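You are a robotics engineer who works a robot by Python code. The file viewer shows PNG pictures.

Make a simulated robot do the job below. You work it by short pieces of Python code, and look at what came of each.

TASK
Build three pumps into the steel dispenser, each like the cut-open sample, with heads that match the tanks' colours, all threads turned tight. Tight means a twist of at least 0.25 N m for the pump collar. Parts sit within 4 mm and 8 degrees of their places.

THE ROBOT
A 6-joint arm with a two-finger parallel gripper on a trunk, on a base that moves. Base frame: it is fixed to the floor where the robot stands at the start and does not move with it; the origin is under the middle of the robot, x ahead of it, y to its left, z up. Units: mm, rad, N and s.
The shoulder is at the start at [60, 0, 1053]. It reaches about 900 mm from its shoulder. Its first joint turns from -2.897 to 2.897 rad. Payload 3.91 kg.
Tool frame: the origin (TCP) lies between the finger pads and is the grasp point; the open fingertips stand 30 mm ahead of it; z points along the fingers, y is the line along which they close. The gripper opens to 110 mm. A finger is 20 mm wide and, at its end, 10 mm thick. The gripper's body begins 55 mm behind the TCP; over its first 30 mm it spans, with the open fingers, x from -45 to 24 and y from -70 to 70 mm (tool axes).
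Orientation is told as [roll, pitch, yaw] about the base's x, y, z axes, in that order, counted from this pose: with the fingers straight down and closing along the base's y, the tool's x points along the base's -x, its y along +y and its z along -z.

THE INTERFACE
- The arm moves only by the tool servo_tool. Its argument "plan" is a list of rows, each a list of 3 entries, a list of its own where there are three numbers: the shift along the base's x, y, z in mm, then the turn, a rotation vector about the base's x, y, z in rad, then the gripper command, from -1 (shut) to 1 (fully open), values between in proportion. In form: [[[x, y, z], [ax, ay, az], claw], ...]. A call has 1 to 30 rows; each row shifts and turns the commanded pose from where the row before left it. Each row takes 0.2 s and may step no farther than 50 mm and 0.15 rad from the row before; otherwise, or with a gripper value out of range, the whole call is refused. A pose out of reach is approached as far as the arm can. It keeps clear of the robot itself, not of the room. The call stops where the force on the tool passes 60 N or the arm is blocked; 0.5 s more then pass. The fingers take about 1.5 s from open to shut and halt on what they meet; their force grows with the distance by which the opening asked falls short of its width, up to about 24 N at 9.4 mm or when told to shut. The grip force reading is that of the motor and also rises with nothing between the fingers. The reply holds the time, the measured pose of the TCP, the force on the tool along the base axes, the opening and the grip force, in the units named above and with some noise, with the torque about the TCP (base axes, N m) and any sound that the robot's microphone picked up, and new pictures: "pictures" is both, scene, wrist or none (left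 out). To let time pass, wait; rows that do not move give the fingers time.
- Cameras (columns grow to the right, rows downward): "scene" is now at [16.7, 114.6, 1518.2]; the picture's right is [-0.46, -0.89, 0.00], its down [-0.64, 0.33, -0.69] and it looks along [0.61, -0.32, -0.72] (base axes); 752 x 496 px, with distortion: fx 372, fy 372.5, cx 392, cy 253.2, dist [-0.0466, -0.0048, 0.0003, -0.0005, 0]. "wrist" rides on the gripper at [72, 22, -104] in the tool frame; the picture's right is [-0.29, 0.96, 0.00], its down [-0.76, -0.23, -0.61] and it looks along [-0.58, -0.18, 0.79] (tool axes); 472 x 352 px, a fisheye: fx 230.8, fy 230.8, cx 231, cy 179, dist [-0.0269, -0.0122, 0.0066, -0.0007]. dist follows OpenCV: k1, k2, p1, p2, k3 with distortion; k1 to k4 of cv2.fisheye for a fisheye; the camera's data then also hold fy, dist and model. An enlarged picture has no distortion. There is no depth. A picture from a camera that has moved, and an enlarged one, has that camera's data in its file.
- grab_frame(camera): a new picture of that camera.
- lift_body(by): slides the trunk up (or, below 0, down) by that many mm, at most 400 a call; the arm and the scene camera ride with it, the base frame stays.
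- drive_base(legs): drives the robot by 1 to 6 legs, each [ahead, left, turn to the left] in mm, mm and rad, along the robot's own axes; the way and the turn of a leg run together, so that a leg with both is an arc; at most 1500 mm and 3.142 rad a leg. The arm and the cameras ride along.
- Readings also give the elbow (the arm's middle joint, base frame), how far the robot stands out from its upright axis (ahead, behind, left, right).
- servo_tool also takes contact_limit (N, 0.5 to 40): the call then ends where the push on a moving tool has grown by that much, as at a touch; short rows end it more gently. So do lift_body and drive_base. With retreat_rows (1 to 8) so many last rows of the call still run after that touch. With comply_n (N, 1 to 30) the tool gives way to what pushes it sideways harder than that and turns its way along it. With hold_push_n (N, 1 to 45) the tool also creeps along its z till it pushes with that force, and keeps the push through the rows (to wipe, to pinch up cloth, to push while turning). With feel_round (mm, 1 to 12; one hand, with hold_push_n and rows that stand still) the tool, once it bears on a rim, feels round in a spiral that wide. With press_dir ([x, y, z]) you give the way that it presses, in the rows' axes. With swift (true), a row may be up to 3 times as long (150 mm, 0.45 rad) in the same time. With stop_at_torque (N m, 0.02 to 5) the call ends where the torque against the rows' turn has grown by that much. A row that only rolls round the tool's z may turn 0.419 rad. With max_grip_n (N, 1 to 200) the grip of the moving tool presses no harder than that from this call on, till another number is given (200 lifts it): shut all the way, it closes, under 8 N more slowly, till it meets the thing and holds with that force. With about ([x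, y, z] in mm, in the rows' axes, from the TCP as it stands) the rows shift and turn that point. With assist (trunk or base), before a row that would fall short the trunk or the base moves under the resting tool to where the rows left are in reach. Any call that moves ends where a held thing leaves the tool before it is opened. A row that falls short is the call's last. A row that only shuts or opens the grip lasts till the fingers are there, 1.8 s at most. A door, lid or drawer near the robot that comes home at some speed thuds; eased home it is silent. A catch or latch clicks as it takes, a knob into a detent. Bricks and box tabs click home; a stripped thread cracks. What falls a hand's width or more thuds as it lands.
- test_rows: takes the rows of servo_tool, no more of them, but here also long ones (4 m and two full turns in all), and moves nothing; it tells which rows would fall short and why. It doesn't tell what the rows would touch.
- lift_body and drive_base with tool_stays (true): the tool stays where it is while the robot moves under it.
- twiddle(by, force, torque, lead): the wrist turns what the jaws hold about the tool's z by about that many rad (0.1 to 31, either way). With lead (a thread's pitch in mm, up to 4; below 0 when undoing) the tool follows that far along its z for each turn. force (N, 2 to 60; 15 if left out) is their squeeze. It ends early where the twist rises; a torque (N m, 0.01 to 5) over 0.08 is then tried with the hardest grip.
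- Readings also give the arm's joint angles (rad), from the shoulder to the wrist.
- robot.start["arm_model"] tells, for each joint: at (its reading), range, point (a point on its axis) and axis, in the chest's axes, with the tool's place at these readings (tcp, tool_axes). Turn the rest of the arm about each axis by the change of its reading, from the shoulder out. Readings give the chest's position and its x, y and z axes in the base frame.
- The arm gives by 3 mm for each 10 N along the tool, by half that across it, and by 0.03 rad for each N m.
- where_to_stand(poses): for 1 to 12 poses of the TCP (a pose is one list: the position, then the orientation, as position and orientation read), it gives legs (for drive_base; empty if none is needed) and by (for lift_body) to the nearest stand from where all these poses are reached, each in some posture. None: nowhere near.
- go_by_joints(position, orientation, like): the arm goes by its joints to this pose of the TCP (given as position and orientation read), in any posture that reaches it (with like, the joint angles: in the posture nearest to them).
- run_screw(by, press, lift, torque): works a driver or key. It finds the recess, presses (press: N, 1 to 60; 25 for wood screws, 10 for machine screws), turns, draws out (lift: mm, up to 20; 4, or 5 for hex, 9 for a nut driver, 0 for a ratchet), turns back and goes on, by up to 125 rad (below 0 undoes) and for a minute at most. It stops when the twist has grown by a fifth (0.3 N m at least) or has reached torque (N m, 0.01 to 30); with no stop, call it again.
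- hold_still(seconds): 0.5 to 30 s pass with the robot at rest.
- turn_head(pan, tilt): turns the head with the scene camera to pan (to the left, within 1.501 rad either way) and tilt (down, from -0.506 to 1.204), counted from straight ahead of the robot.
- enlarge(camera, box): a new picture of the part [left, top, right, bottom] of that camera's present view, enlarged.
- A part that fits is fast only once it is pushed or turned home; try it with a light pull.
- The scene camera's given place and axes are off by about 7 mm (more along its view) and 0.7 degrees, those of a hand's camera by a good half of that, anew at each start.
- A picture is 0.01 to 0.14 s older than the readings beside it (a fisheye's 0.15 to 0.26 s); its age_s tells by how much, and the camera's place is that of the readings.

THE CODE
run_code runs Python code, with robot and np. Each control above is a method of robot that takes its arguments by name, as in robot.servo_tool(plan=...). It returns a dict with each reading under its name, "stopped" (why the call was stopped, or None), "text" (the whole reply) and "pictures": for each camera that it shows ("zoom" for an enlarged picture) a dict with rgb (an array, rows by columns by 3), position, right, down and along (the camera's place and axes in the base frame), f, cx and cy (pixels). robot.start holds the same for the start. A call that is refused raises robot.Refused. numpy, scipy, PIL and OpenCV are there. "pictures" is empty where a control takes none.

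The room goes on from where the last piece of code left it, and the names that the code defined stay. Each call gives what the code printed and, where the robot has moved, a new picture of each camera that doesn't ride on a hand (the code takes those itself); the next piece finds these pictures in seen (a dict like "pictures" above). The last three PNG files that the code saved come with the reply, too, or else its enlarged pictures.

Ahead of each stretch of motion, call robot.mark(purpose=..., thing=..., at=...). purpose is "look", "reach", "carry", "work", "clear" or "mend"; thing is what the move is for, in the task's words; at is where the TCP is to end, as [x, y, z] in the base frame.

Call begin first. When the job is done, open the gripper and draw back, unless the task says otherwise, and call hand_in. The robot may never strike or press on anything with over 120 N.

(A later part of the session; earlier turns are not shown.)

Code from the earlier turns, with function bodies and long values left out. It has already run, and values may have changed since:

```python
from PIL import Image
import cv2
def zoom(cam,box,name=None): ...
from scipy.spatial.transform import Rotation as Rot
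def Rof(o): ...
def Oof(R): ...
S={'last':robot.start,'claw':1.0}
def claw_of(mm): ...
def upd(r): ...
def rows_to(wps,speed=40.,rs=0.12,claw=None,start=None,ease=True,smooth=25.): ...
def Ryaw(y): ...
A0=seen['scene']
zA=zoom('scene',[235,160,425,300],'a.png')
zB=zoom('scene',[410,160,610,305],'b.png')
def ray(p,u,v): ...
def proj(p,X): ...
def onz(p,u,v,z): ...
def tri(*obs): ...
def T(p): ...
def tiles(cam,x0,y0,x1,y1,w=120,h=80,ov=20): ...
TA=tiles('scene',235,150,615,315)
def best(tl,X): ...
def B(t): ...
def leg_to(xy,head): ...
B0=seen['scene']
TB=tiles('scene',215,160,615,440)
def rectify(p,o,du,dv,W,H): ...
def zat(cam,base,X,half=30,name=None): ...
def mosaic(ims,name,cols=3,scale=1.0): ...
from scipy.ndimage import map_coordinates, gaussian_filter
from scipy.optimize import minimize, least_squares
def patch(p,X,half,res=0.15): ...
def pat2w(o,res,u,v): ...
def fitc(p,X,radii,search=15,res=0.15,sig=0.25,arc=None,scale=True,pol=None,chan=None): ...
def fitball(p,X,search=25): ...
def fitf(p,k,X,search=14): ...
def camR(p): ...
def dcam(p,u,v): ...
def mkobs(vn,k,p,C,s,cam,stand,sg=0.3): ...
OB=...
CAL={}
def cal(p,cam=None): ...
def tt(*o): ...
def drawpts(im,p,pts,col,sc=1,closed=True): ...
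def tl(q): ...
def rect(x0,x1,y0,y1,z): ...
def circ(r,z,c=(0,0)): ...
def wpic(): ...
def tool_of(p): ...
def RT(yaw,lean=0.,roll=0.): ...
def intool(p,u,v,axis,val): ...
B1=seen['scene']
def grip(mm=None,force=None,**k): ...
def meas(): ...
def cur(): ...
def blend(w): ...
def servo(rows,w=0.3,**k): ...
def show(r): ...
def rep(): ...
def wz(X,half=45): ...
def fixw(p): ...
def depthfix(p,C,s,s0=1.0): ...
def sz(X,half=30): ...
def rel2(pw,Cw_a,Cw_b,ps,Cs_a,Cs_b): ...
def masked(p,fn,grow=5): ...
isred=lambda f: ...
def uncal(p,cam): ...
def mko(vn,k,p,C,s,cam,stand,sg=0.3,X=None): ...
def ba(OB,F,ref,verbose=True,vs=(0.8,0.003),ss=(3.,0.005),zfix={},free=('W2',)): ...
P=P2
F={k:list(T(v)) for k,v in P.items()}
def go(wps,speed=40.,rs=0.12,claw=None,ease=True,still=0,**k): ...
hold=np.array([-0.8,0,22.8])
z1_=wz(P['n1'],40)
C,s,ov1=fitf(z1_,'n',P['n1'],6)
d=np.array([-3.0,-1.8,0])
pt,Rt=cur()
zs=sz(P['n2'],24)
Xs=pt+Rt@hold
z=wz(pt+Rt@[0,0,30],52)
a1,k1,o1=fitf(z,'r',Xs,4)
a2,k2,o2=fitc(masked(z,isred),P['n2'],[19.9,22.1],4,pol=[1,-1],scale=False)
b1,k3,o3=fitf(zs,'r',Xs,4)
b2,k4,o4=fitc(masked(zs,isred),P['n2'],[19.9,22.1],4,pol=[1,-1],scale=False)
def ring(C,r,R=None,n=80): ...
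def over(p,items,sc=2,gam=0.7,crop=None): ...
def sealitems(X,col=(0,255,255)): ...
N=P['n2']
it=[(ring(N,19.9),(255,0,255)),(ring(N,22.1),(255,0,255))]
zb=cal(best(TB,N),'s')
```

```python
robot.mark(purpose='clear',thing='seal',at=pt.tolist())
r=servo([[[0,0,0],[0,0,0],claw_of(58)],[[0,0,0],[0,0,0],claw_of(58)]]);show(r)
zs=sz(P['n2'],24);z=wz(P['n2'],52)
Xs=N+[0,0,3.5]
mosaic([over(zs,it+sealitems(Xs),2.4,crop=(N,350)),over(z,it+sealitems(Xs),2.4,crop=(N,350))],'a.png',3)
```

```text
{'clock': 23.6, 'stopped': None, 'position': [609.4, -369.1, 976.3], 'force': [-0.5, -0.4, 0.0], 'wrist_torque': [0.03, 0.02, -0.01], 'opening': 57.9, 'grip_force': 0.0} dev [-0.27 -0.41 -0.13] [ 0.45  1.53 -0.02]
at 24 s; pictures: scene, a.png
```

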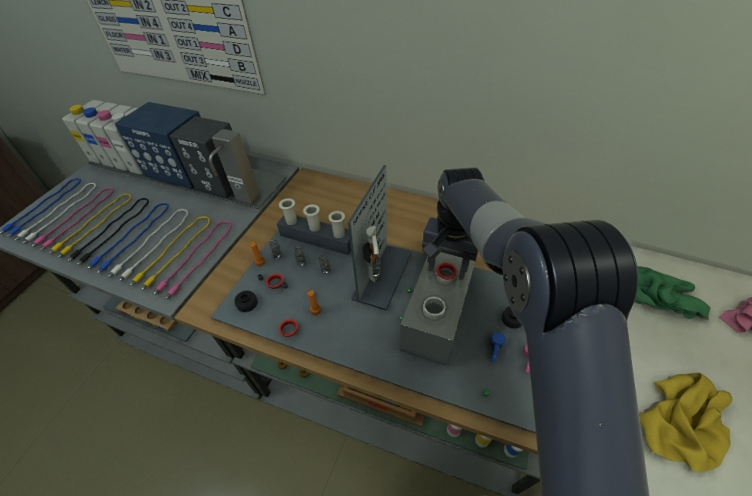

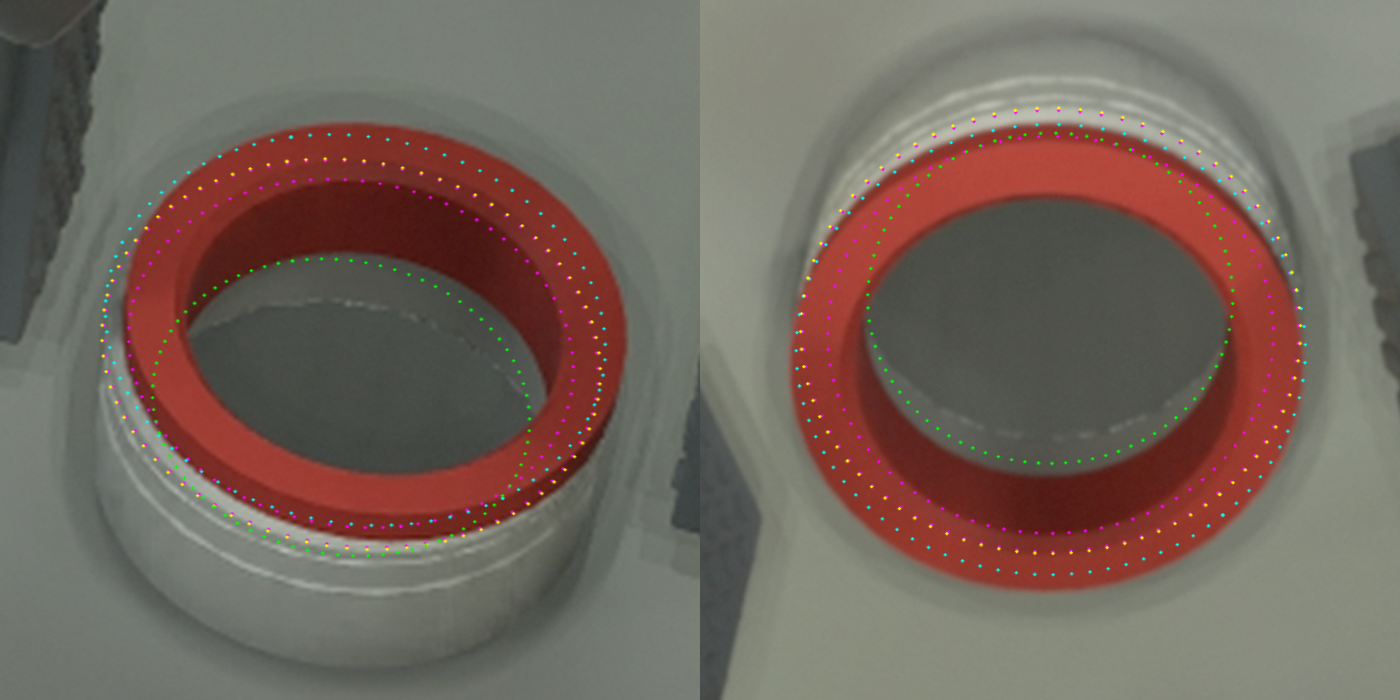

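```python
def sil_fit(p,X,items,chan,tilt=False,dz=False,R=None,sig=1.2):
    """fit a part's outline; items: (r,z,side,polarity) side +1 = far arc, -1 = near arc, 0 = all"""
    f=(np.sqrt(p['rgb'].astype(float)+5)@np.array(chan,float))
    gx=gaussian_filter(f,sig,order=(0,1));gy=gaussian_filter(f,sig,order=(1,0))
    v=np.array(X)-p['position'];az=np.arctan2(v[1],v[0])
    def score(x,det=False):
        C=np.array(X)+[x[0],x[1],x[2] if dz else 0];sc=0;PTS=[]
        Rr=Rot.from_rotvec([x[3]*.03,x[4]*.03,0]).as_matrix() if tilt else np.eye(3)
        for r,zz,side,pol in items:
            a=az+(np.linspace(-1.35,1.35,50) if side>0 else np.pi+np.linspace(-1.35,1.35,50) if side<0 else np.linspace(0,2*np.pi,100))
            e=np.stack([np.cos(a),np.sin(a),0*a],1)
            Q=C+(e*r+[0,0,zz])@Rr.T;q=proj(p,Q);t=proj(p,Q+0.1*np.stack([-e[:,1],e[:,0],0*a],1)@Rr.T)-q;t/=np.linalg.norm(t,axis=1)[:,None]
            n=np.stack([t[:,1],-t[:,0]],1);n*=np.sign(((proj(p,Q+0.1*e@Rr.T)-q)*n).sum(1))[:,None]
            g=map_coordinates(gx,[q[:,1],q[:,0]],order=1)*n[:,0]+map_coordinates(gy,[q[:,1],q[:,0]],order=1)*n[:,1]
            sc+=np.sqrt((np.abs(g) if pol==0 else np.maximum(g*pol,0))+1e-3).sum();PTS.append(Q)
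        return (C,Rr,np.vstack(PTS)) if det else -sc
    g=np.arange(-4,4.1,0.5);b=min(((score([i,j,0,0,0]),i,j) for i in g for j in g))
    x0=np.array([b[1],b[2],0,0,0.])
    x=minimize(score,x0,method='Nelder-Mead',options=dict(initial_simplex=np.vstack([x0,x0+np.eye(5)*0.5]),xatol=.01,fatol=1e-3,maxfev=1500)).x
    return score(x,True)
SEAL=[(22.3,0,1,-1),(22.3,-3.3,-1,-1),(17,-11.5,1,1),(17,-1.3,-1,1)]
Cw,Rw,Qw=sil_fit(z,Xs,SEAL,[1,-1,0],tilt=True);Cs,Rs,Qs=sil_fit(zs,Xs,SEAL,[1,-1,0],tilt=True)
print(T(Cw),T(Cs),np.degrees(Rw[:2,2]),np.degrees(Rs[:2,2]),T(N))
X,e=tri((z,*proj(z,Cw)),(zs,*proj(zs,Cs)));print(T(X),e)
mosaic([over(zs,[(Qs,(0,255,255))],2.4,crop=(N,350)),over(z,[(Qw,(0,255,255))],2.4,crop=(N,350))],'a.png',3)
```

```text
[715.06 -16.73 947.82] [715.36 -17.38 947.82] [-0.58  0.53] [ 0.02 -0.07] [713.73 -15.92 944.32]
[715.87 -17.17 946.9 ] [0.4, 0.4]
at 24 s; pictures: a.png
```

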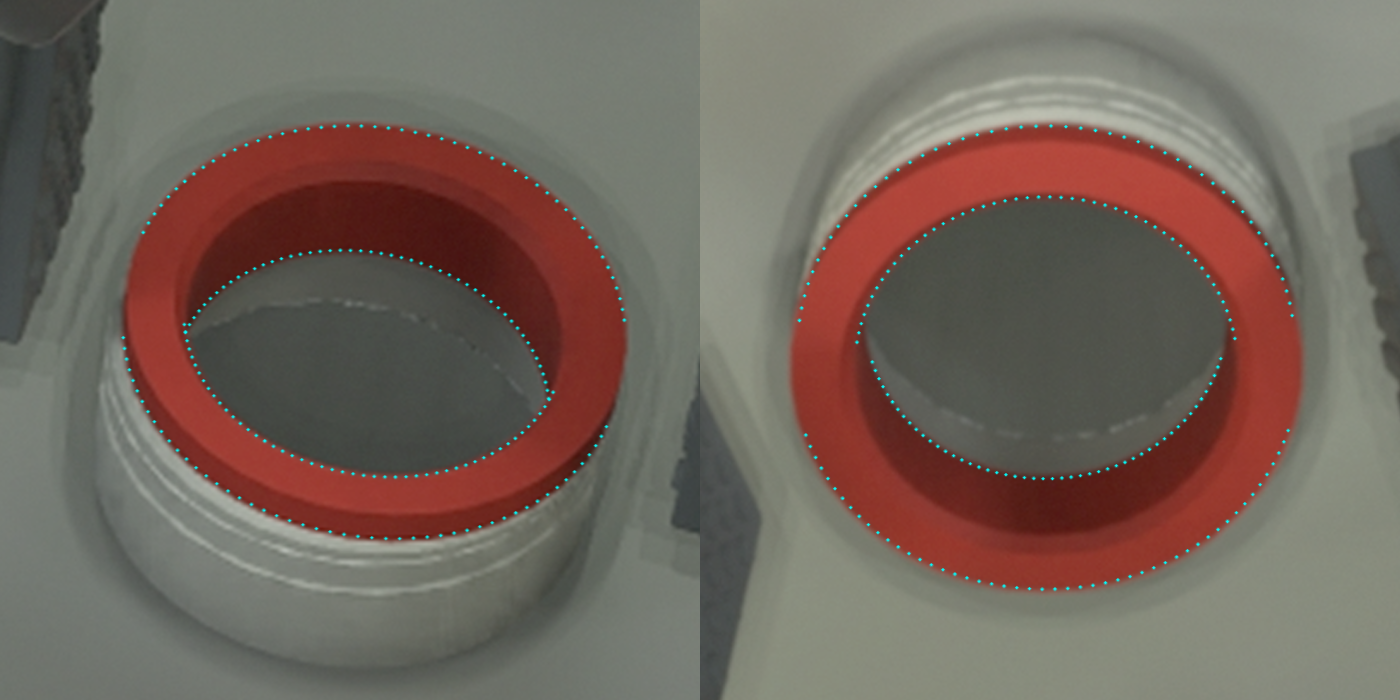

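```python
print('shelf',T(onz(cal(A0,'s'),537,411,100)),T(onz(cal(A0,'s'),537,411,200)),T(onz(cal(A0,'s'),543,428,0)),T(onz(cal(A0,'s'),272,404,0)),'mid shelf',T(onz(cal(A0,'s'),568,368,450)),'top',T(onz(cal(A0,'s'),628,318,800)),T(onz(cal(A0,'s'),212,304,800)))
rb=np.array(S['last']['chest position']);print(T(rb),S['last']['robot x, y, heading'])
LC=np.array([140.,210.])
dT=LC-T(rb)[:2]
p0,_=cur()
tg=B([522-dT[0],304-dT[1],985])
robot.mark(purpose='clear',thing='seal',at=tg.tolist())
r=go([(p0+[0,0,35],None),(B([640,-70,1020]),None),(tg,RT(0))],speed=[25,40,40],claw=claw_of(62))
```

```text
shelf [ 504.24 -421.38  100.  ] [ 465.38 -383.71  200.  ] [ 475.74 -468.89    0.  ] [526.48 626.53   0.  ] mid shelf [ 505.54 -416.64  450.  ] top [ 455.93 -423.11  800.  ] [453.33 563.76 800.  ]
[ 113.5  -274.81 1131.3 ] [-41.1, -291.1, -0.927]
{'clock': 26.3, 'stopped': None, 'position': [339.3, -403.8, 986.2], 'force': [0.8, 0.5, 0.3], 'wrist_torque': [-0.01, -0.01, -0.01], 'opening': 61.8, 'grip_force': 0.1} dev [-0.63 -0.32  1.52] [-9.56 -1.12 -3.01]
at 26 s; pictures: scene
```

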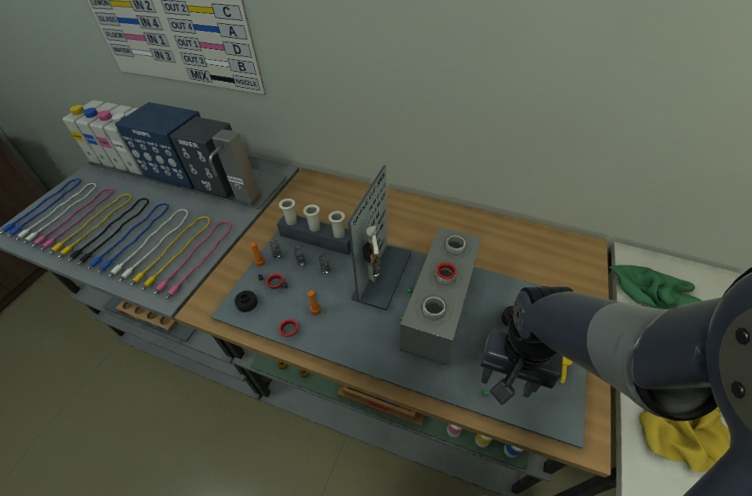

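```python
def drive_to(tc,head=None,thing='',purpose='reach'):
    h=S['last']['robot x, y, heading'][2]
    leg=leg_to(B(list(tc)),h if head is None else head)
    d=B(list(tc))[:2]-np.array(S['last']['robot x, y, heading'][:2])
    robot.mark(purpose=purpose,thing=thing,at=(cur()[0]+[d[0],d[1],0]).tolist())
    r=upd(robot.drive_base(legs=[leg]));print(r['stopped'],r['robot x, y, heading'],T(r['chest position']),r['position'])
    return r
r=drive_to(LC,thing='seal')
r=upd(robot.turn_head(pan=0.3,tilt=0.9));print(r['text'])
S['cmd']=meas();rep()
```

```text
None [222.0, 108.0, -0.924] [ 139.78  202.97 1131.  ] [601.3, -1.0, 985.7]
clock: 30.5
position: [601.7, -1.3, 986.4]
orientation: [-0.008, -0.004, -0.523]
force: [0.0, -0.6, -1.4]
wrist_torque: [0.01, 0.01, 0.0]
opening: 61.8
grip_force: 0.0
joint angles: [-0.754, 0.504, 0.0, 1.918, -0.014, 0.717, 0.363]
elbow: [403.4, 31.8, 1465.2]
trunk travel left (down, up): [-571.0, 19.0]
robot x, y, heading: [222.0, 107.9, -0.924]
stands out: [374.0, 296.0, 300.0, 296.0]
chest position: [222.2, 106.9, 1131.0]
chest axes: [[0.6045, -0.7966, -0.0003], [0.7966, 0.6045, -0.001], [0.001, 0.0004, 1.0]]
head pan, tilt: [0.3, 0.899]
tcp [601.05  -0.71 985.81] T [522.1  297.77 985.81] ori deg [-0.42 -0.23 -0.15] [-0.754, 0.504, 0.0, 1.918, -0.014, 0.717, 0.363]
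at 30 s; pictures: scene
```

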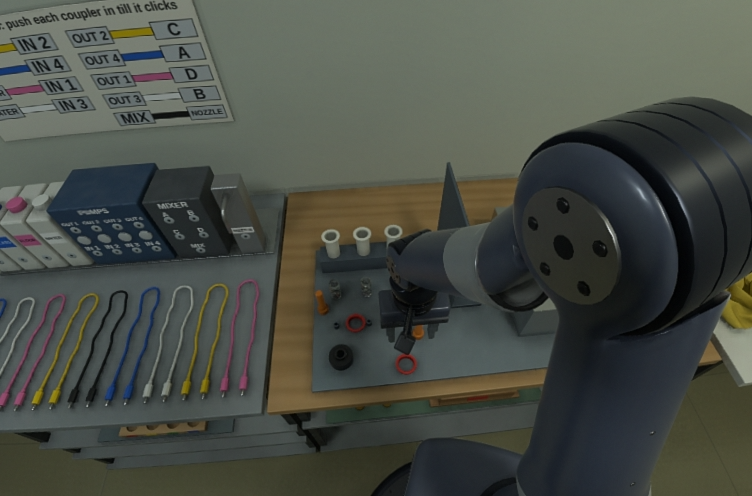

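```python
C0=seen['scene']
TC=tiles('scene',300,215,450,385)
W8=wpic();Image.fromarray(W8['rgb']).resize((944,704),Image.LANCZOS).save('w.png')
ca=lambda p:cal(p,'s')
def tt(*o): 
    X,e=tri(*[(ca(p),u,v) for p,u,v in o]); return T(X),e
for nm,(a,b) in {'k1':((213,54),(289,203)),'k2':((307,56),(312,210)),'k3':((402,58),(336,216)),
  's1':((200,190),(275,243)),'s2':((296,192),(299,250)),'s3':((393,195),(323,258)),
  'p1':((137,200),(254,244)),'p2':((412,288),(311,292))}.items():
    print(nm,tt((zA,*a),(B0,*b)))
print('p3',tt((zB,545,179),(B1,570,317)))
```

```text
k1 (array([826.27, 457.34, 912.7 ]), [1.0, 1.0])
k2 (array([814.87, 377.56, 921.1 ]), [1.0, 1.0])
k3 (array([808.65, 301.42, 927.4 ]), [0.5, 0.5])
s1 (array([721.67, 452.7 , 858.  ]), [1.7, 1.7])
s2 (array([719.7 , 376.58, 860.8 ]), [1.5, 1.5])
s3 (array([710.38, 299.02, 869.2 ]), [1.0, 1.0])
p1 (array([682.41, 485.89, 880.8 ]), [0.9, 0.9])
p2 (array([594.12, 267.43, 886.4 ]), [0.4, 0.4])
p3 (array([ 728.4 , -305.37,  890.4 ]), [0.8, 0.8])
at 30 s; pictures: w.png
```

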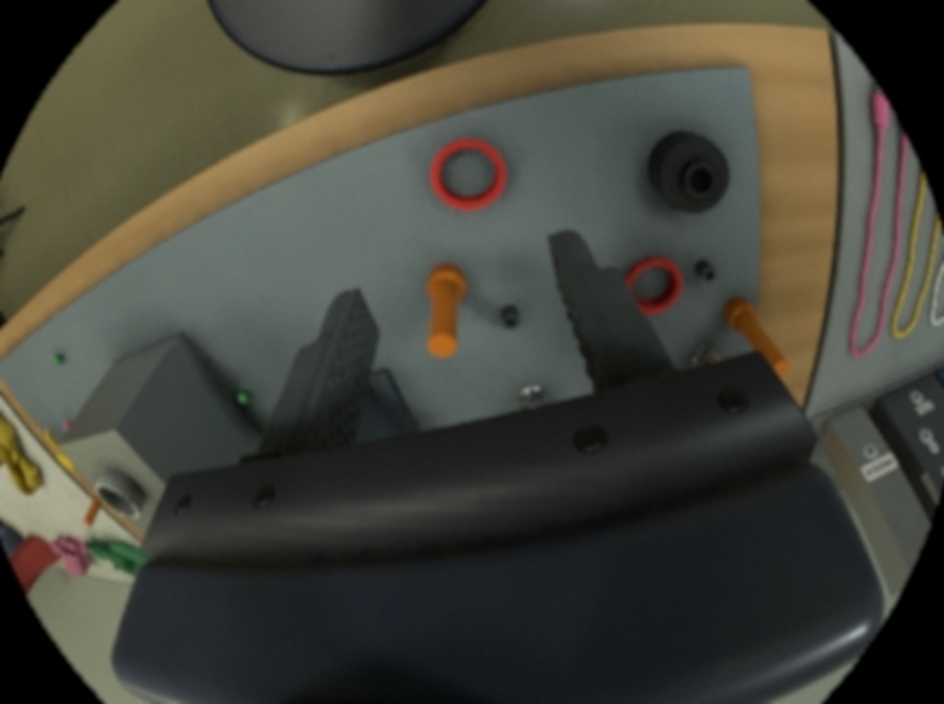

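```python
F.update({'k1':[812,452,924],'k2':[812,377,924],'k3':[812,302,924],'s1':[714,450,866],'s2':[714,375,866],'s3':[714,299,866],'p1':[679,484,885],'p2':[595,267,885],'p3':[733,-308,885]})
def fitf(p,k,X,search=14):
    if k[0]=='n': return fitc(p,X,[20.3,22.5],search,pol=[1,-1])
    if k[0]=='r': return fitc(p,X,[22.3],search,pol=[-1],chan=[1,-.7,0])
    if k[0]=='b': return fitball(p,X)
    if k[0]=='c': return fitc(p,X,[9,12],search,pol=[1,-1])
    if k[0]=='h': return fitc(p,X,[15.2],search)
    if k[0]=='k': return fitc(p,X,[15.3,21],search,pol=[1,-1])
    if k[0]=='s': return fitc(p,X,[11.3,12.8],search,pol=[1,-1])
    if k[0]=='p': return fitc(p,X,[7.2],search,pol=[-1],chan=[1,0.3,-1])
ims=[];NEW=[]
for vn,tl_,st,ks in (('A',TA,0,'k1 k2 k3 s1 s2 s3 p1 p2 p3'),('B',TB,1,'k1 k2 k3 s1 s2 s3 p1 p2'),('C',TC,2,'k1 k2 s1 s2 p1 r1 r2 c1')):
    for k in ks.split():
        X=B(F[k]);p=ca(best(tl_,X));C,s,ov=fitf(p,k,X,9)
        cv2.putText(ov,vn+' '+k,(3,18),0,0.6,(255,255,255),1);ims.append(ov);NEW.append(mko(vn,k,p,C,s,'s',st,0.4));print(vn,k,T(C),round(s,3))
for k in 'r1 c1 r2 p2 b3 b1'.split():
    X=B(F[k]);p=wz(X,32);C,s,ov=fitf(p,k,X,9)
    cv2.putText(ov,'W8 '+k,(3,18),0,0.6,(255,255,255),1);ims.append(ov);NEW.append(mko('W8',k,p,C,s,'w',2,0.4 if k!='b1' else 1));print('W8',k,T(C),round(s,3))
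mosaic(ims,'a.png',7)
```

```text
A k1 [810.68 452.7  924.  ] 1.014
A k2 [810.92 377.66 924.  ] 1.012
A k3 [811.16 302.59 924.  ] 1.012
A s1 [711.67 450.59 866.  ] 0.942
A s2 [711.96 375.99 866.  ] 0.946
A s3 [712.3  301.38 866.  ] 0.953
A p1 [680.03 484.92 885.  ] 0.971
A p2 [595.2  268.02 885.  ] 0.991
A p3 [ 735.53 -310.03  885.  ] 0.999
B k1 [810.67 451.95 924.  ] 1.014
B k2 [810.84 376.88 924.  ] 1.012
B k3 [811.3  301.79 924.  ] 1.013
B s1 [713.07 449.26 866.  ] 0.936
B s2 [713.43 374.45 866.  ] 0.933
B s3 [713.66 299.7  866.  ] 0.931
B p1 [678.52 485.11 885.  ] 0.965
B p2 [592.52 267.54 885.  ] 1.13
C k1 [810.92 452.7  924.  ] 1.013
C k2 [811.19 377.69 924.  ] 1.013
C s1 [713.47 452.09 866.  ] 0.945
C s2 [713.75 377.38 866.  ] 0.946
C p1 [678.62 483.68 885.  ] 0.987
C r1 [523.51 302.93 816.75] 1.021
C r2 [633.14 407.77 816.75] 1.016
C c1 [552.91 442.57 833.16] 0.997
W8 r1 [522.73 301.79 816.75] 1.019
W8 c1 [551.76 442.22 833.16] 0.999
W8 r2 [632.25 407.46 816.75] 1.01
W8 p2 [593.34 265.48 885.  ] 0.976
W8 b3 [642.64  58.95 813.52] 6.805
W8 b1 [ 530.28 -167.82  813.56] 6.333
at 30 s; pictures: a.png
```

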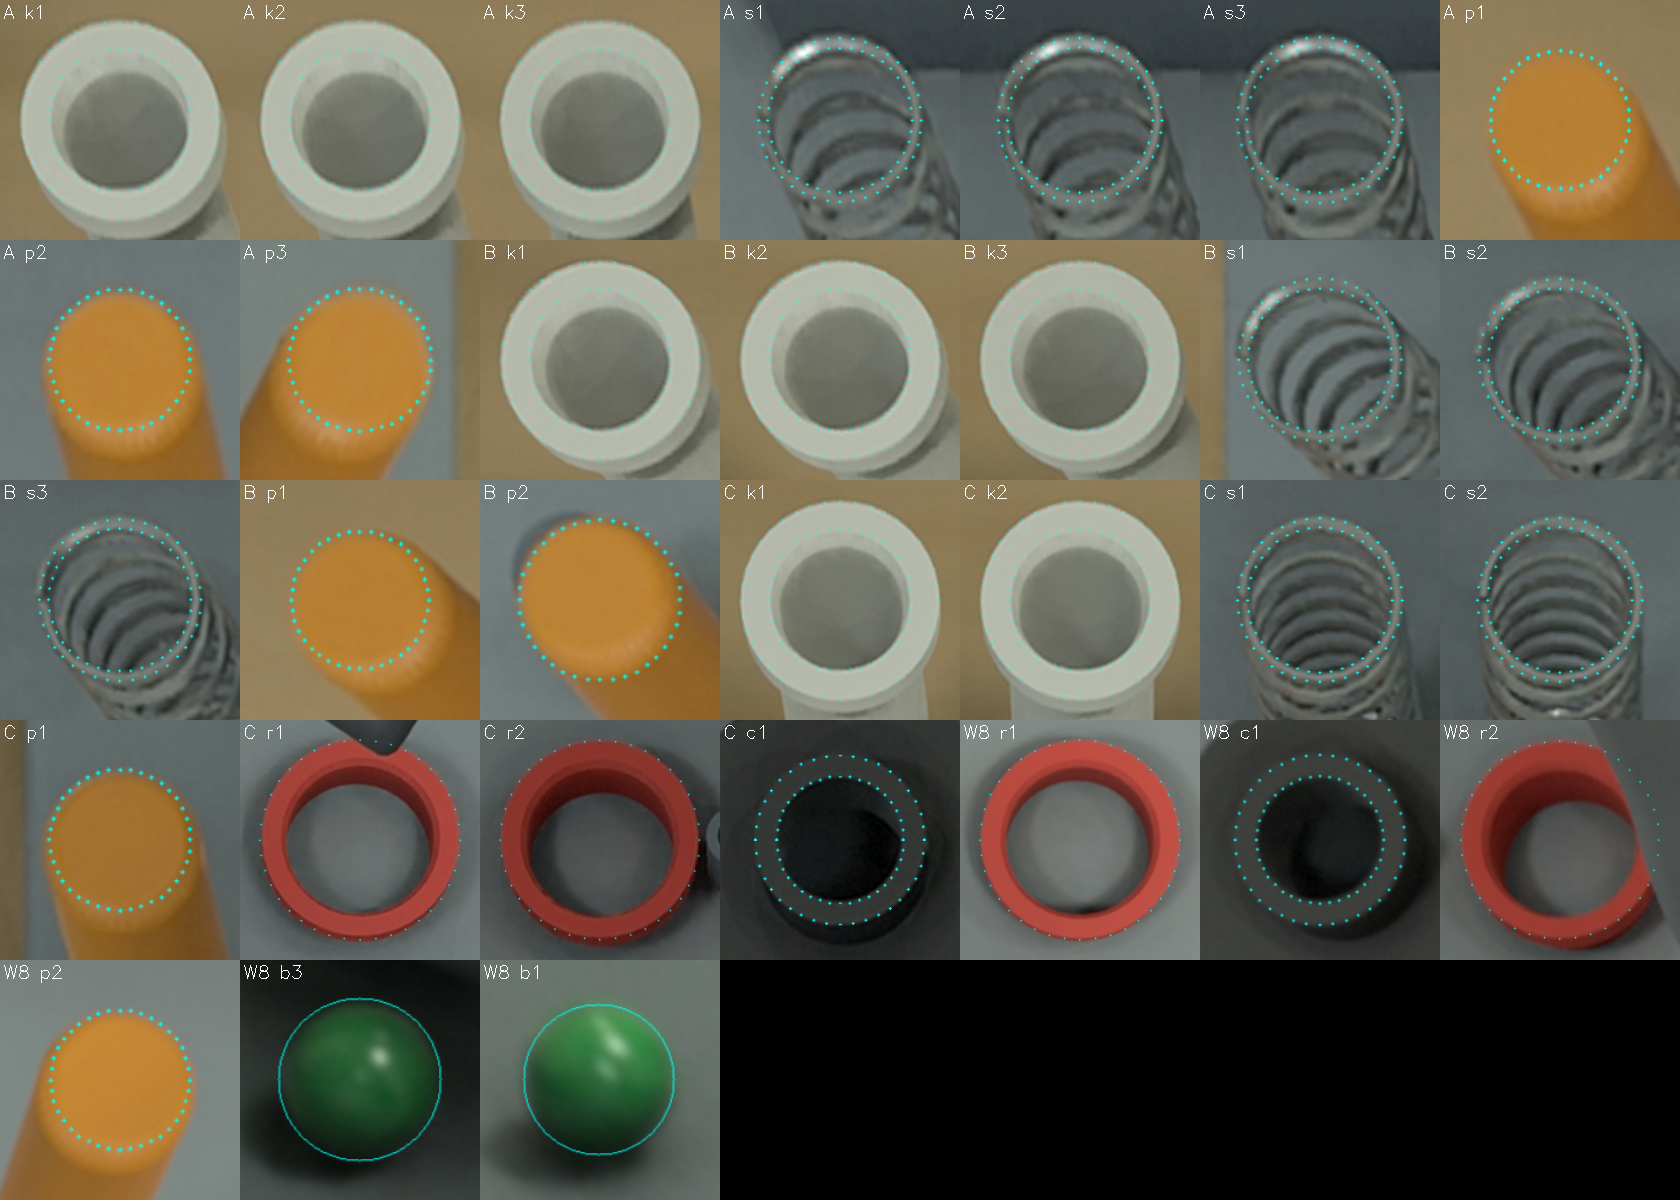

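```python
OB+=[o for o in NEW if not (o['v']=='B' and o['k']=='p2')]
P,C2=ba(OB,F,2,2,free=('W2','W3','W4','W6'))
```

```text
cost 18.61419824837946 417
s [-3.71 -0.88 -4.41 -4.34  1.49 -2.38] [3.8  4.05 3.98 2.46 2.26 4.24]
w [ 0.47  1.63 -1.77  0.55  1.43  2.01] [3.63 3.22 2.62 0.58 0.62 1.21]
dl [0.94] [0.43]
b1 [ 378.39 -407.07  815.35] [ 530.56 -165.51  815.35] [2.17 2.88]
b2 [ 663.48 -299.53  815.35] [724.65  69.38 815.35] [1.66 2.34]
b3 [ 587.09 -266.08  815.35] [641.73  60.48 815.35] [1.45 2.12]
c1 [696.47 109.1  836.14] [550.42 440.47 836.14] [1.62 1.3 ]
c2 [ 543.16 -532.79  836.14] [ 736.   -192.84  836.14] [2.14 3.63]
c3 [ 585.13 -637.99  836.14] [ 824.66 -263.33  836.14] [2.45 4.31]
hb [ 487.42 -471.67  834.35] [ 657.28 -167.46  834.35] [2.05 3.27]
hp [ 450.61 -536.79  834.35] [ 657.65 -242.26  834.35] [2.31 3.65]
hy [ 413.94 -601.8   834.35] [ 658.09 -316.89  834.35] [2.6  4.07]
k1 [926.24  -9.65 922.81] [808.83 451.46 922.81] [2.86 1.68]
k2 [889.55 -74.69 922.81] [809.26 376.78 922.81] [2.6  1.73]
k3 [ 852.89 -139.89  922.81] [809.82 301.99 922.81] [2.39 1.86]
n1 [ 527.94 -320.38  946.2 ] [617.34 -16.01 946.2 ] [1.61 2.36]
n2 [ 610.2 -367.1  946.2] [711.94 -15.73 946.2 ] [1.69 2.67]
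n3 [ 692.6  -413.78  946.2 ] [806.64 -15.35 946.2 ] [1.93 3.  ]
p1 [824.64  82.89 887.67] [674.69 481.34 887.67] [2.24 1.44]
p2 [645.53 -62.42 887.67] [591.35 266.29 887.67] [1.3  1.28]
p3 [ 482.87 -629.05  887.67] [ 731.46 -306.34  887.67] [2.59 4.37]
r1 [602.84   2.96 820.02] [521.84 301.85 820.02] [1.21 1.09]
r2 [748.37  39.81 820.02] [629.87 406.09 820.02] [1.83 1.26]
r3 [ 326.47 -520.84  820.02] [ 541.97 -290.04  820.02] [2.65 3.56]
s1 [843.67  36.98 861.84] [714.   450.94 861.84] [2.37 1.46]
s2 [807.02 -28.13 861.84] [714.51 376.23 861.84] [2.12 1.43]
s3 [770.28 -93.23 861.84] [714.94 301.48 861.84] [1.94 1.53]
zb [815.35] [2.16]
sb [6.42] [0.1]
zc [836.14] [2.06]
sc [0.98] [0.01]
zh [834.35] [2.09]
sh [1.] [0.01]
zk [922.81] [1.77]
sk [1.01] [0.01]
zn [946.2] [1.48]
sn [0.98] [0.01]
zp [887.67] [1.89]
sp [0.97] [0.02]
zr [820.02] [2.14]
sr [1.01] [0.01]
zs [861.84] [2.01]
ss [0.94] [0.01]
vA [-0.1   0.33  0.63 -0.    0.06  0.15] [3.37 3.36 4.44 1.48 1.49 1.2 ]
vB [ 0.05  0.49 -0.06 -0.05  0.59 -0.06] [3.39 3.41 3.92 1.35 1.46 1.26]
vC [ 0.02  1.62  1.63 -0.06  0.04 -0.18] [3.66 3.7  3.79 1.46 1.51 1.39]
vW2 [-4.45 -1.5  13.82  0.93  9.95 -1.06] [4.94 4.78 4.1  1.93 1.49 2.16]
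vW3 [-0.42 -4.8  -4.04  3.54  1.92  1.14] [7.13 5.38 4.7  2.12 2.91 1.57]
vW4 [  6.92   0.53 -17.84  -0.86   1.06   2.3 ] [20.78 19.78  9.66  3.45  4.12  2.68]
vW6 [ 7.89 25.35  2.99  1.67 -3.3   0.91] [24.42 21.22  6.01  3.69  4.05  1.22]
vW7 [-0.4   0.2   0.92  0.11 -0.26  0.35] [2.78 2.83 2.85 0.67 0.6  0.7 ]
vW8 [ 0.08 -0.53 -0.3   0.03 -0.09 -0.2 ] [2.53 2.68 2.63 0.77 0.78 0.69]
st0 [ 0.   -0.23 -0.45] [2.07 2.18 4.11]
st1 [ 0.21 -0.91 -0.98] [1.59 2.21 3.09]
[]
at 30 s; pictures: none, as the robot has not moved
```

```python
CAL.update(C2);P=P;F={k:list(T(v)) for k,v in P.items()};ZM=808.8
def toolof(X):
    pt,Rt=cur();return Rt.T@(np.array(X)-pt)
tg=P['r1']+[0,0,24.5]
robot.mark(purpose='reach',thing='seal',at=tg.tolist())
r=go([(tg+[0,0,30],RT(0)),(tg,None)],speed=[38,15],still=1)
z=wz(P['r1'],52)
C,Rw,Q=sil_fit(z,P['r1'],SEAL,[1,-1,0],dz=True);print(toolof(C),C-P['r1'])
mosaic([over(z,[(Q,(0,255,255))],1.5)],'a.png')
```

```text
{'clock': 32.0, 'stopped': None, 'position': [602.7, 1.5, 845.0], 'force': [0.4, -0.7, 0.6], 'wrist_torque': [0.03, 0.0, -0.02], 'opening': 61.8, 'grip_force': 0.0} dev [ 0.27 -1.17  0.42] [-0.66  0.8  -2.57]
[-0.13  0.04 28.33] [ 0.2  -0.39 -3.7 ]
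at 32 s; pictures: scene, a.png
```

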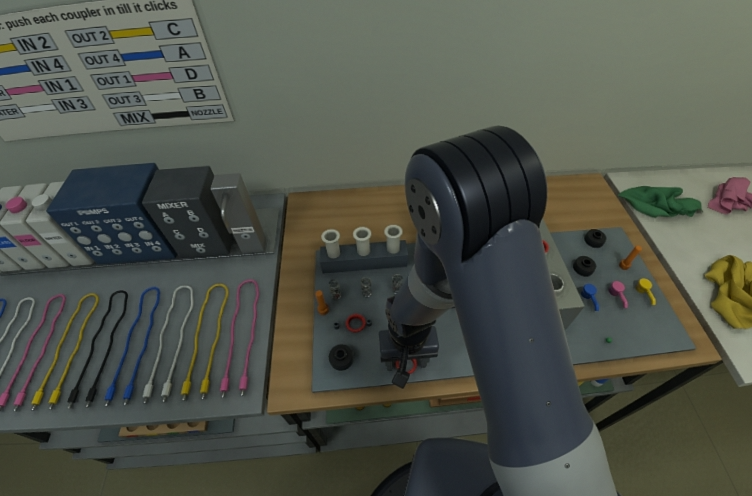

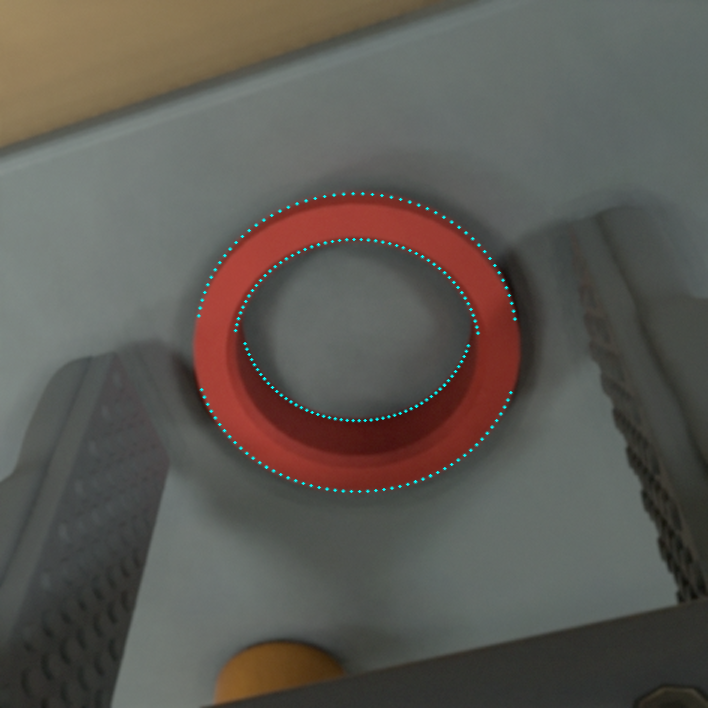

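```python
C,s,ov=fitf(z,'r',P['r1'],5);print(toolof(C),s)
for R_ in (22.3,22.6):
    C,Rw,Q=sil_fit(z,P['r1'],[(R_,0,1,-1),(R_,-3.3,-1,-1)],[1,-1,0],dz=True);print(R_,toolof(C))
Cw,Rw,Q=sil_fit(z,P['r1'],SEAL,[1,-1,0]);print(toolof(Cw))
zs=sz(P['r1'],24);pt,Rt=cur()
Cs,Rw,Qs=sil_fit(zs,P['r1'],SEAL[1:2]+SEAL[3:],[1,-1,0]);print(T(Cw),T(Cs),tri((z,*proj(z,Cw)),(zs,*proj(zs,Cs))))
def fingers(op,zt=30):
    pt,Rt=cur();o=[]
    for sy in (1,-1):
        for x in np.linspace(-10,10,11): o.append([x,sy*(op/2+1),zt])
        for y in np.linspace(1,10,6): o+= [[10,sy*(op/2+y),zt],[-10,sy*(op/2+y),zt]]
    return pt+np.array(o)@Rt.T
mosaic([over(zs,[(Qs,(0,255,255)),(fingers(61.8),(255,255,0))],1.5)],'a.png')
```

```text
[ 1.84  0.66 24.62] 0.980827249668755
22.3 [ 0.3   0.21 27.46]
22.6 [-0.62 -0.08 29.2 ]
[ 1.5   0.63 24.62]
[520.58 302.21 820.02] [523.76 301.68 820.02] (array([609.2,  -3.1, 802.2]), [0.6, 0.6])
at 32 s; pictures: a.png
```

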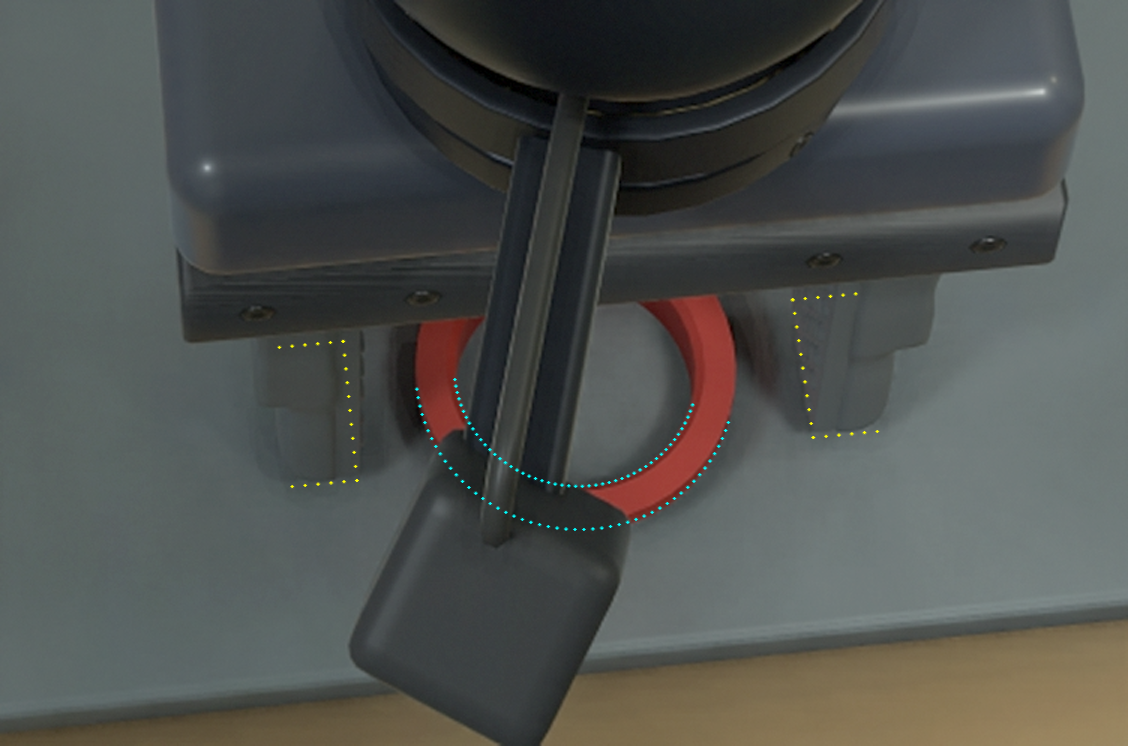

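```python
p0,_=cur()
r=servo([[[0,0,-3.0],[0,0,0],S['claw']],[[0,0,0],[0,0,0],-1.0]],max_grip_n=10);show(r)
N=P['n1']
tg=N+[0,0,36+14]
robot.mark(purpose='carry',thing='seal',at=(N+[0,0,30]).tolist())
p0,_=cur()
r=go([(p0+[0,0,45],None),(B([520,200,960]),None),(B([560,60,1010]),None),(tg+[0,0,10],None),(tg,None)],speed=[25,40,40,32,12],still=1)
pt,Rt=cur()
z=wz(pt+Rt@[0,0,36],58)
Cw,Rw,Q=sil_fit(z,pt+Rt@[0,0,24.5],SEAL,[1,-1,0],dz=True);print('seal',toolof(Cw))
a2,k2,o2=fitc(masked(z,isred),N,[19.9,22.1],5,pol=[1,-1],scale=False);print('neck',a2-N)
zs=sz(N+[0,0,10],24)
mosaic([over(z,[(Q,(0,255,255)),(ring(a2,19.9),(255,0,255)),(ring(a2,22.1),(255,0,255))],1.6),over(zs,[(ring(N,19.9),(255,0,255)),(ring(N,22.1),(255,0,255))]+sealitems(Cw),1.2)],'a.png')
```

```text
{'clock': 33.5, 'stopped': None, 'position': [604.7, 0.8, 842.1], 'force': [0.2, 0.1, -0.5], 'wrist_torque': [0.01, 0.0, -0.02], 'opening': 43.5, 'grip_force': 8.4} dev [ 1.43 -0.9   0.36] [-1.91  4.24 -1.98]
{'clock': 37.4, 'stopped': None, 'position': [528.7, -321.1, 996.2], 'force': [0.1, 0.1, 0.1], 'wrist_torque': [-0.04, -0.02, 0.06], 'opening': 43.5, 'grip_force': 8.8} dev [0.56 0.15 0.12] [ 1.57  0.52 -0.63]
seal [-0.48 -0.16 21.91]
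neck [-0.45 -0.5   0.  ]
at 37 s; pictures: scene, a.png
```

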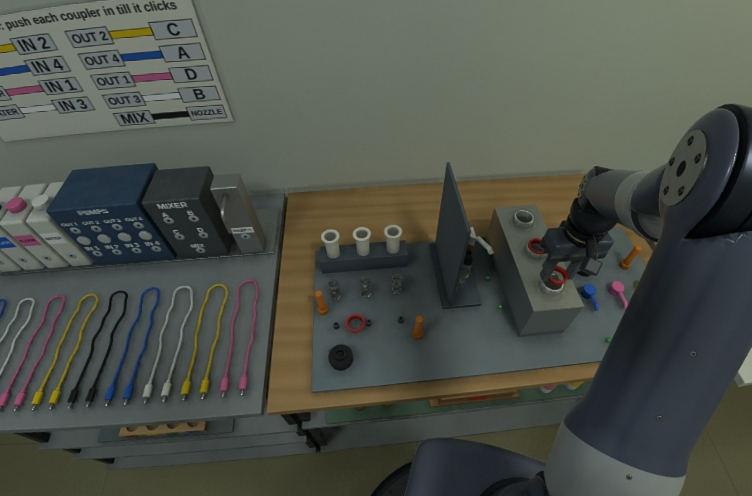

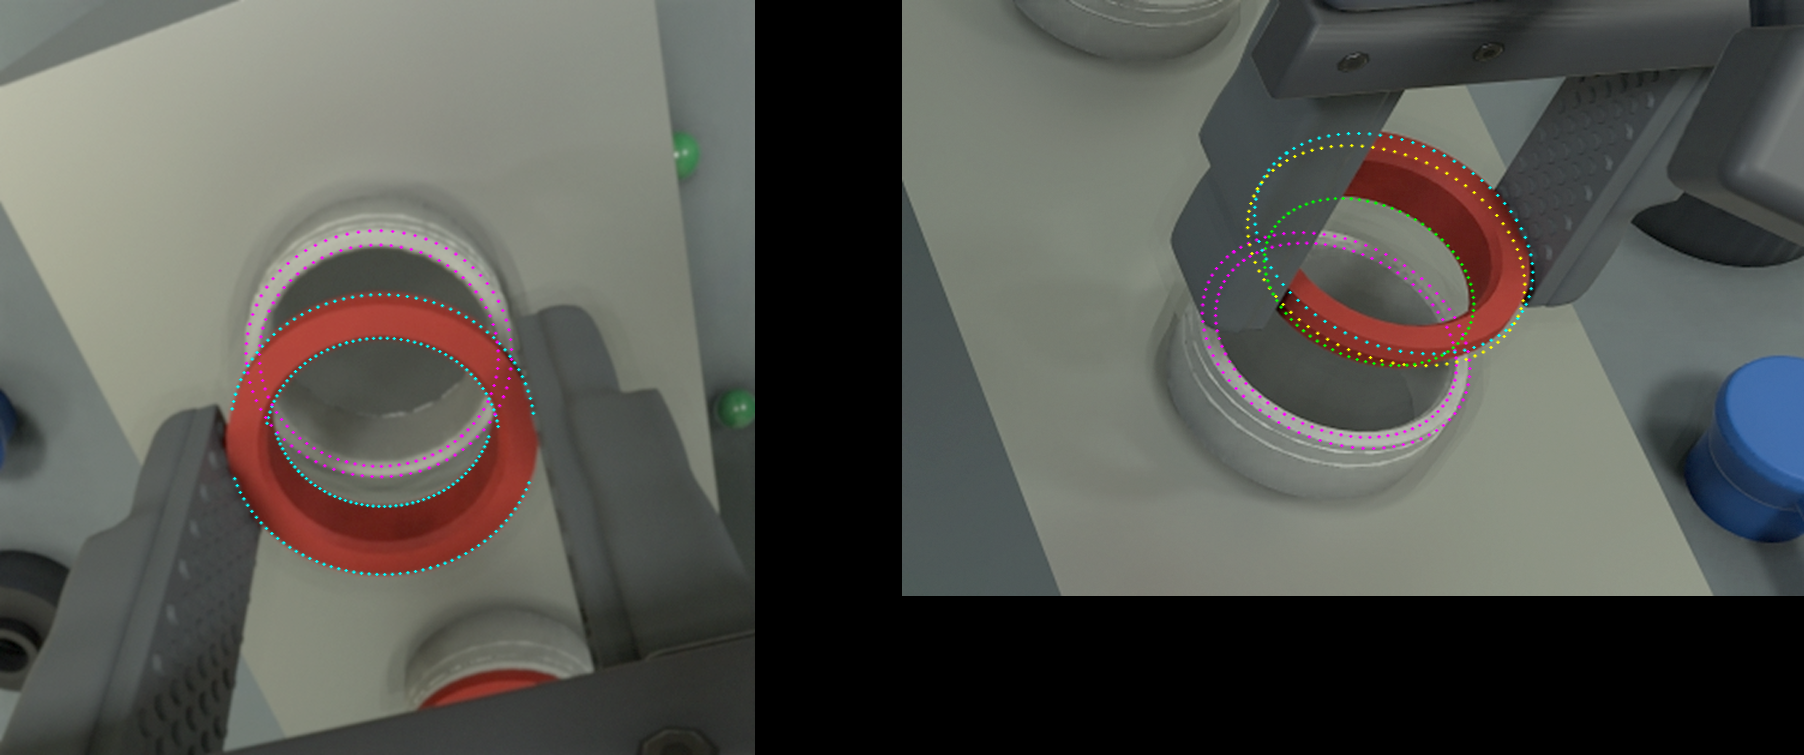

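```python
def place_seal(N,Cw):
    pt,Rt=cur();d=np.r_[(N-Cw)[:2],0]
    robot.mark(purpose='carry',thing='seal',at=[*(pt+d)[:2],N[2]+30.3])
    r=go([(np.r_[(pt+d)[:2],N[2]+38],None),(np.r_[(pt+d)[:2],N[2]+30.3],None)],speed=[5,3],ease=False,contact_limit=4)
    return r
r=place_seal(N-[0.3,0.3,0],Cw)
if r['position'][2]<N[2]+32:
    robot.mark(purpose='clear',thing='seal',at=r['position'])
    r=grip(60)
    zs=sz(N,24)
    Cs,Rs,Qs=sil_fit(zs,N+[0,0,3.3],SEAL,[1,-1,0],tilt=True);print(T(Cs)-T(N),np.degrees(Rs[:2,2]))
    mosaic([over(zs,[(Qs,(0,255,255))],1.5)],'a.png')
```

```text
{'clock': 39.2, 'stopped': "stopped in row 5: the force on the tool changed by as much as was asked; the commanded pose now lies on the row's line, as far along as the tool got", 'position': [528.7, -320.0, 978.6], 'force': [0.3, 0.2, 0.7], 'wrist_torque': [0.0, -0.01, -0.04], 'opening': 43.5, 'grip_force': 8.6} dev [1.05 1.28 2.58] [0.6 0.7 0.9]
at 39 s; pictures: scene
```

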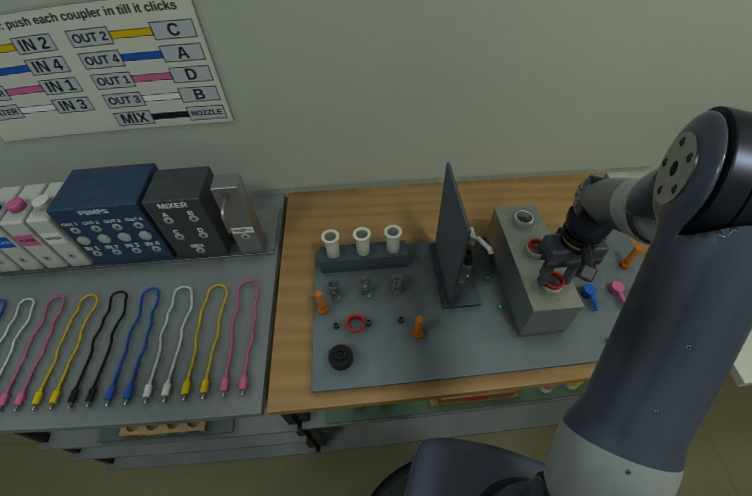

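```python
pt,Rt=cur()
z=wz(pt+Rt@[0,0,30],52);zs=sz(N,22)
Cw,Rw,Q=sil_fit(z,pt+Rt@[0,0,22],SEAL,[1,-1,0],dz=True,tilt=True);print('seal',toolof(Cw),T(Cw)-T(N),np.degrees(Rw[:2,2]))
Cs,Rs,Qs=sil_fit(zs,Cw,SEAL,[1,-1,0]);print(T(Cs)-T(N))
it=[(ring(N,19.9),(255,0,255)),(ring(N,22.1),(255,0,255))]
mosaic([over(z,it+[(Q,(0,255,255))],2.4,crop=(N,380)),over(zs,it+[(Qs,(0,255,255)),(fingers(43.5),(255,255,0))],2.4,crop=(N,380))],'a.png')
```

```text
seal [-0.42 -0.13 21.68] [ 0.09  1.25 11.19] [ 1.47 -0.77]
[ 0.3   1.69 11.19]
at 39 s; pictures: a.png
```

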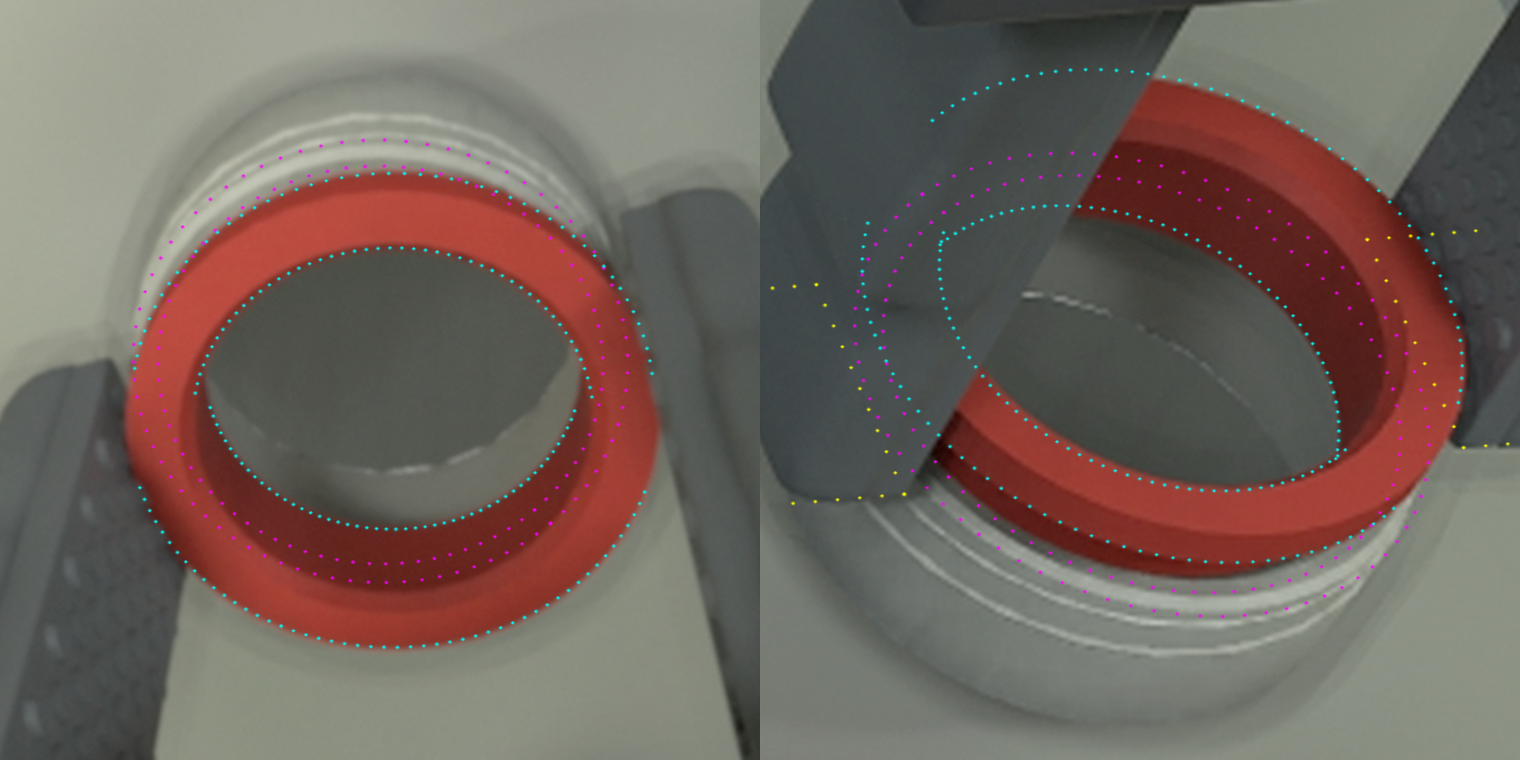

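```python
d=B([-0.2,-1.5,0])
robot.mark(purpose='carry',thing='seal',at=(pt+d-[0,0,3]).tolist())
r=servo([[d.tolist(),[0,0,0],-1],[[0,0,-1.5],[0,0,0],-1],[[0,0,-1.5],[0,0,0],-1],[[0,0,0],[0,0,0],-1]],contact_limit=4);show(r)
pt,Rt=cur()
zs=sz(N,22)
Cs,Rs,Qs=sil_fit(zs,pt+Rt@[-0.4,0,21.7],SEAL,[1,-1,0]);print(T(Cs)-T(N))
mosaic([over(zs,it+[(Qs,(0,255,255)),(fingers(43.5),(255,255,0))],2.4,crop=(N,380))],'a.png')
```

```text
{'clock': 40.7, 'stopped': "stopped in row 4: the force on the tool changed by as much as was asked; the commanded pose now lies on the row's line, as far along as the tool got", 'position': [527.3, -322.1, 977.1], 'force': [0.0, -0.8, -0.6], 'wrist_torque': [0.0, 0.0, -0.01], 'opening': 43.5, 'grip_force': 8.5} dev [ 0.07 -0.94  1.47] [ 0.33 -0.69 -0.45]
[ 0.94 -0.23  9.64]
at 41 s; pictures: scene, a.png
```

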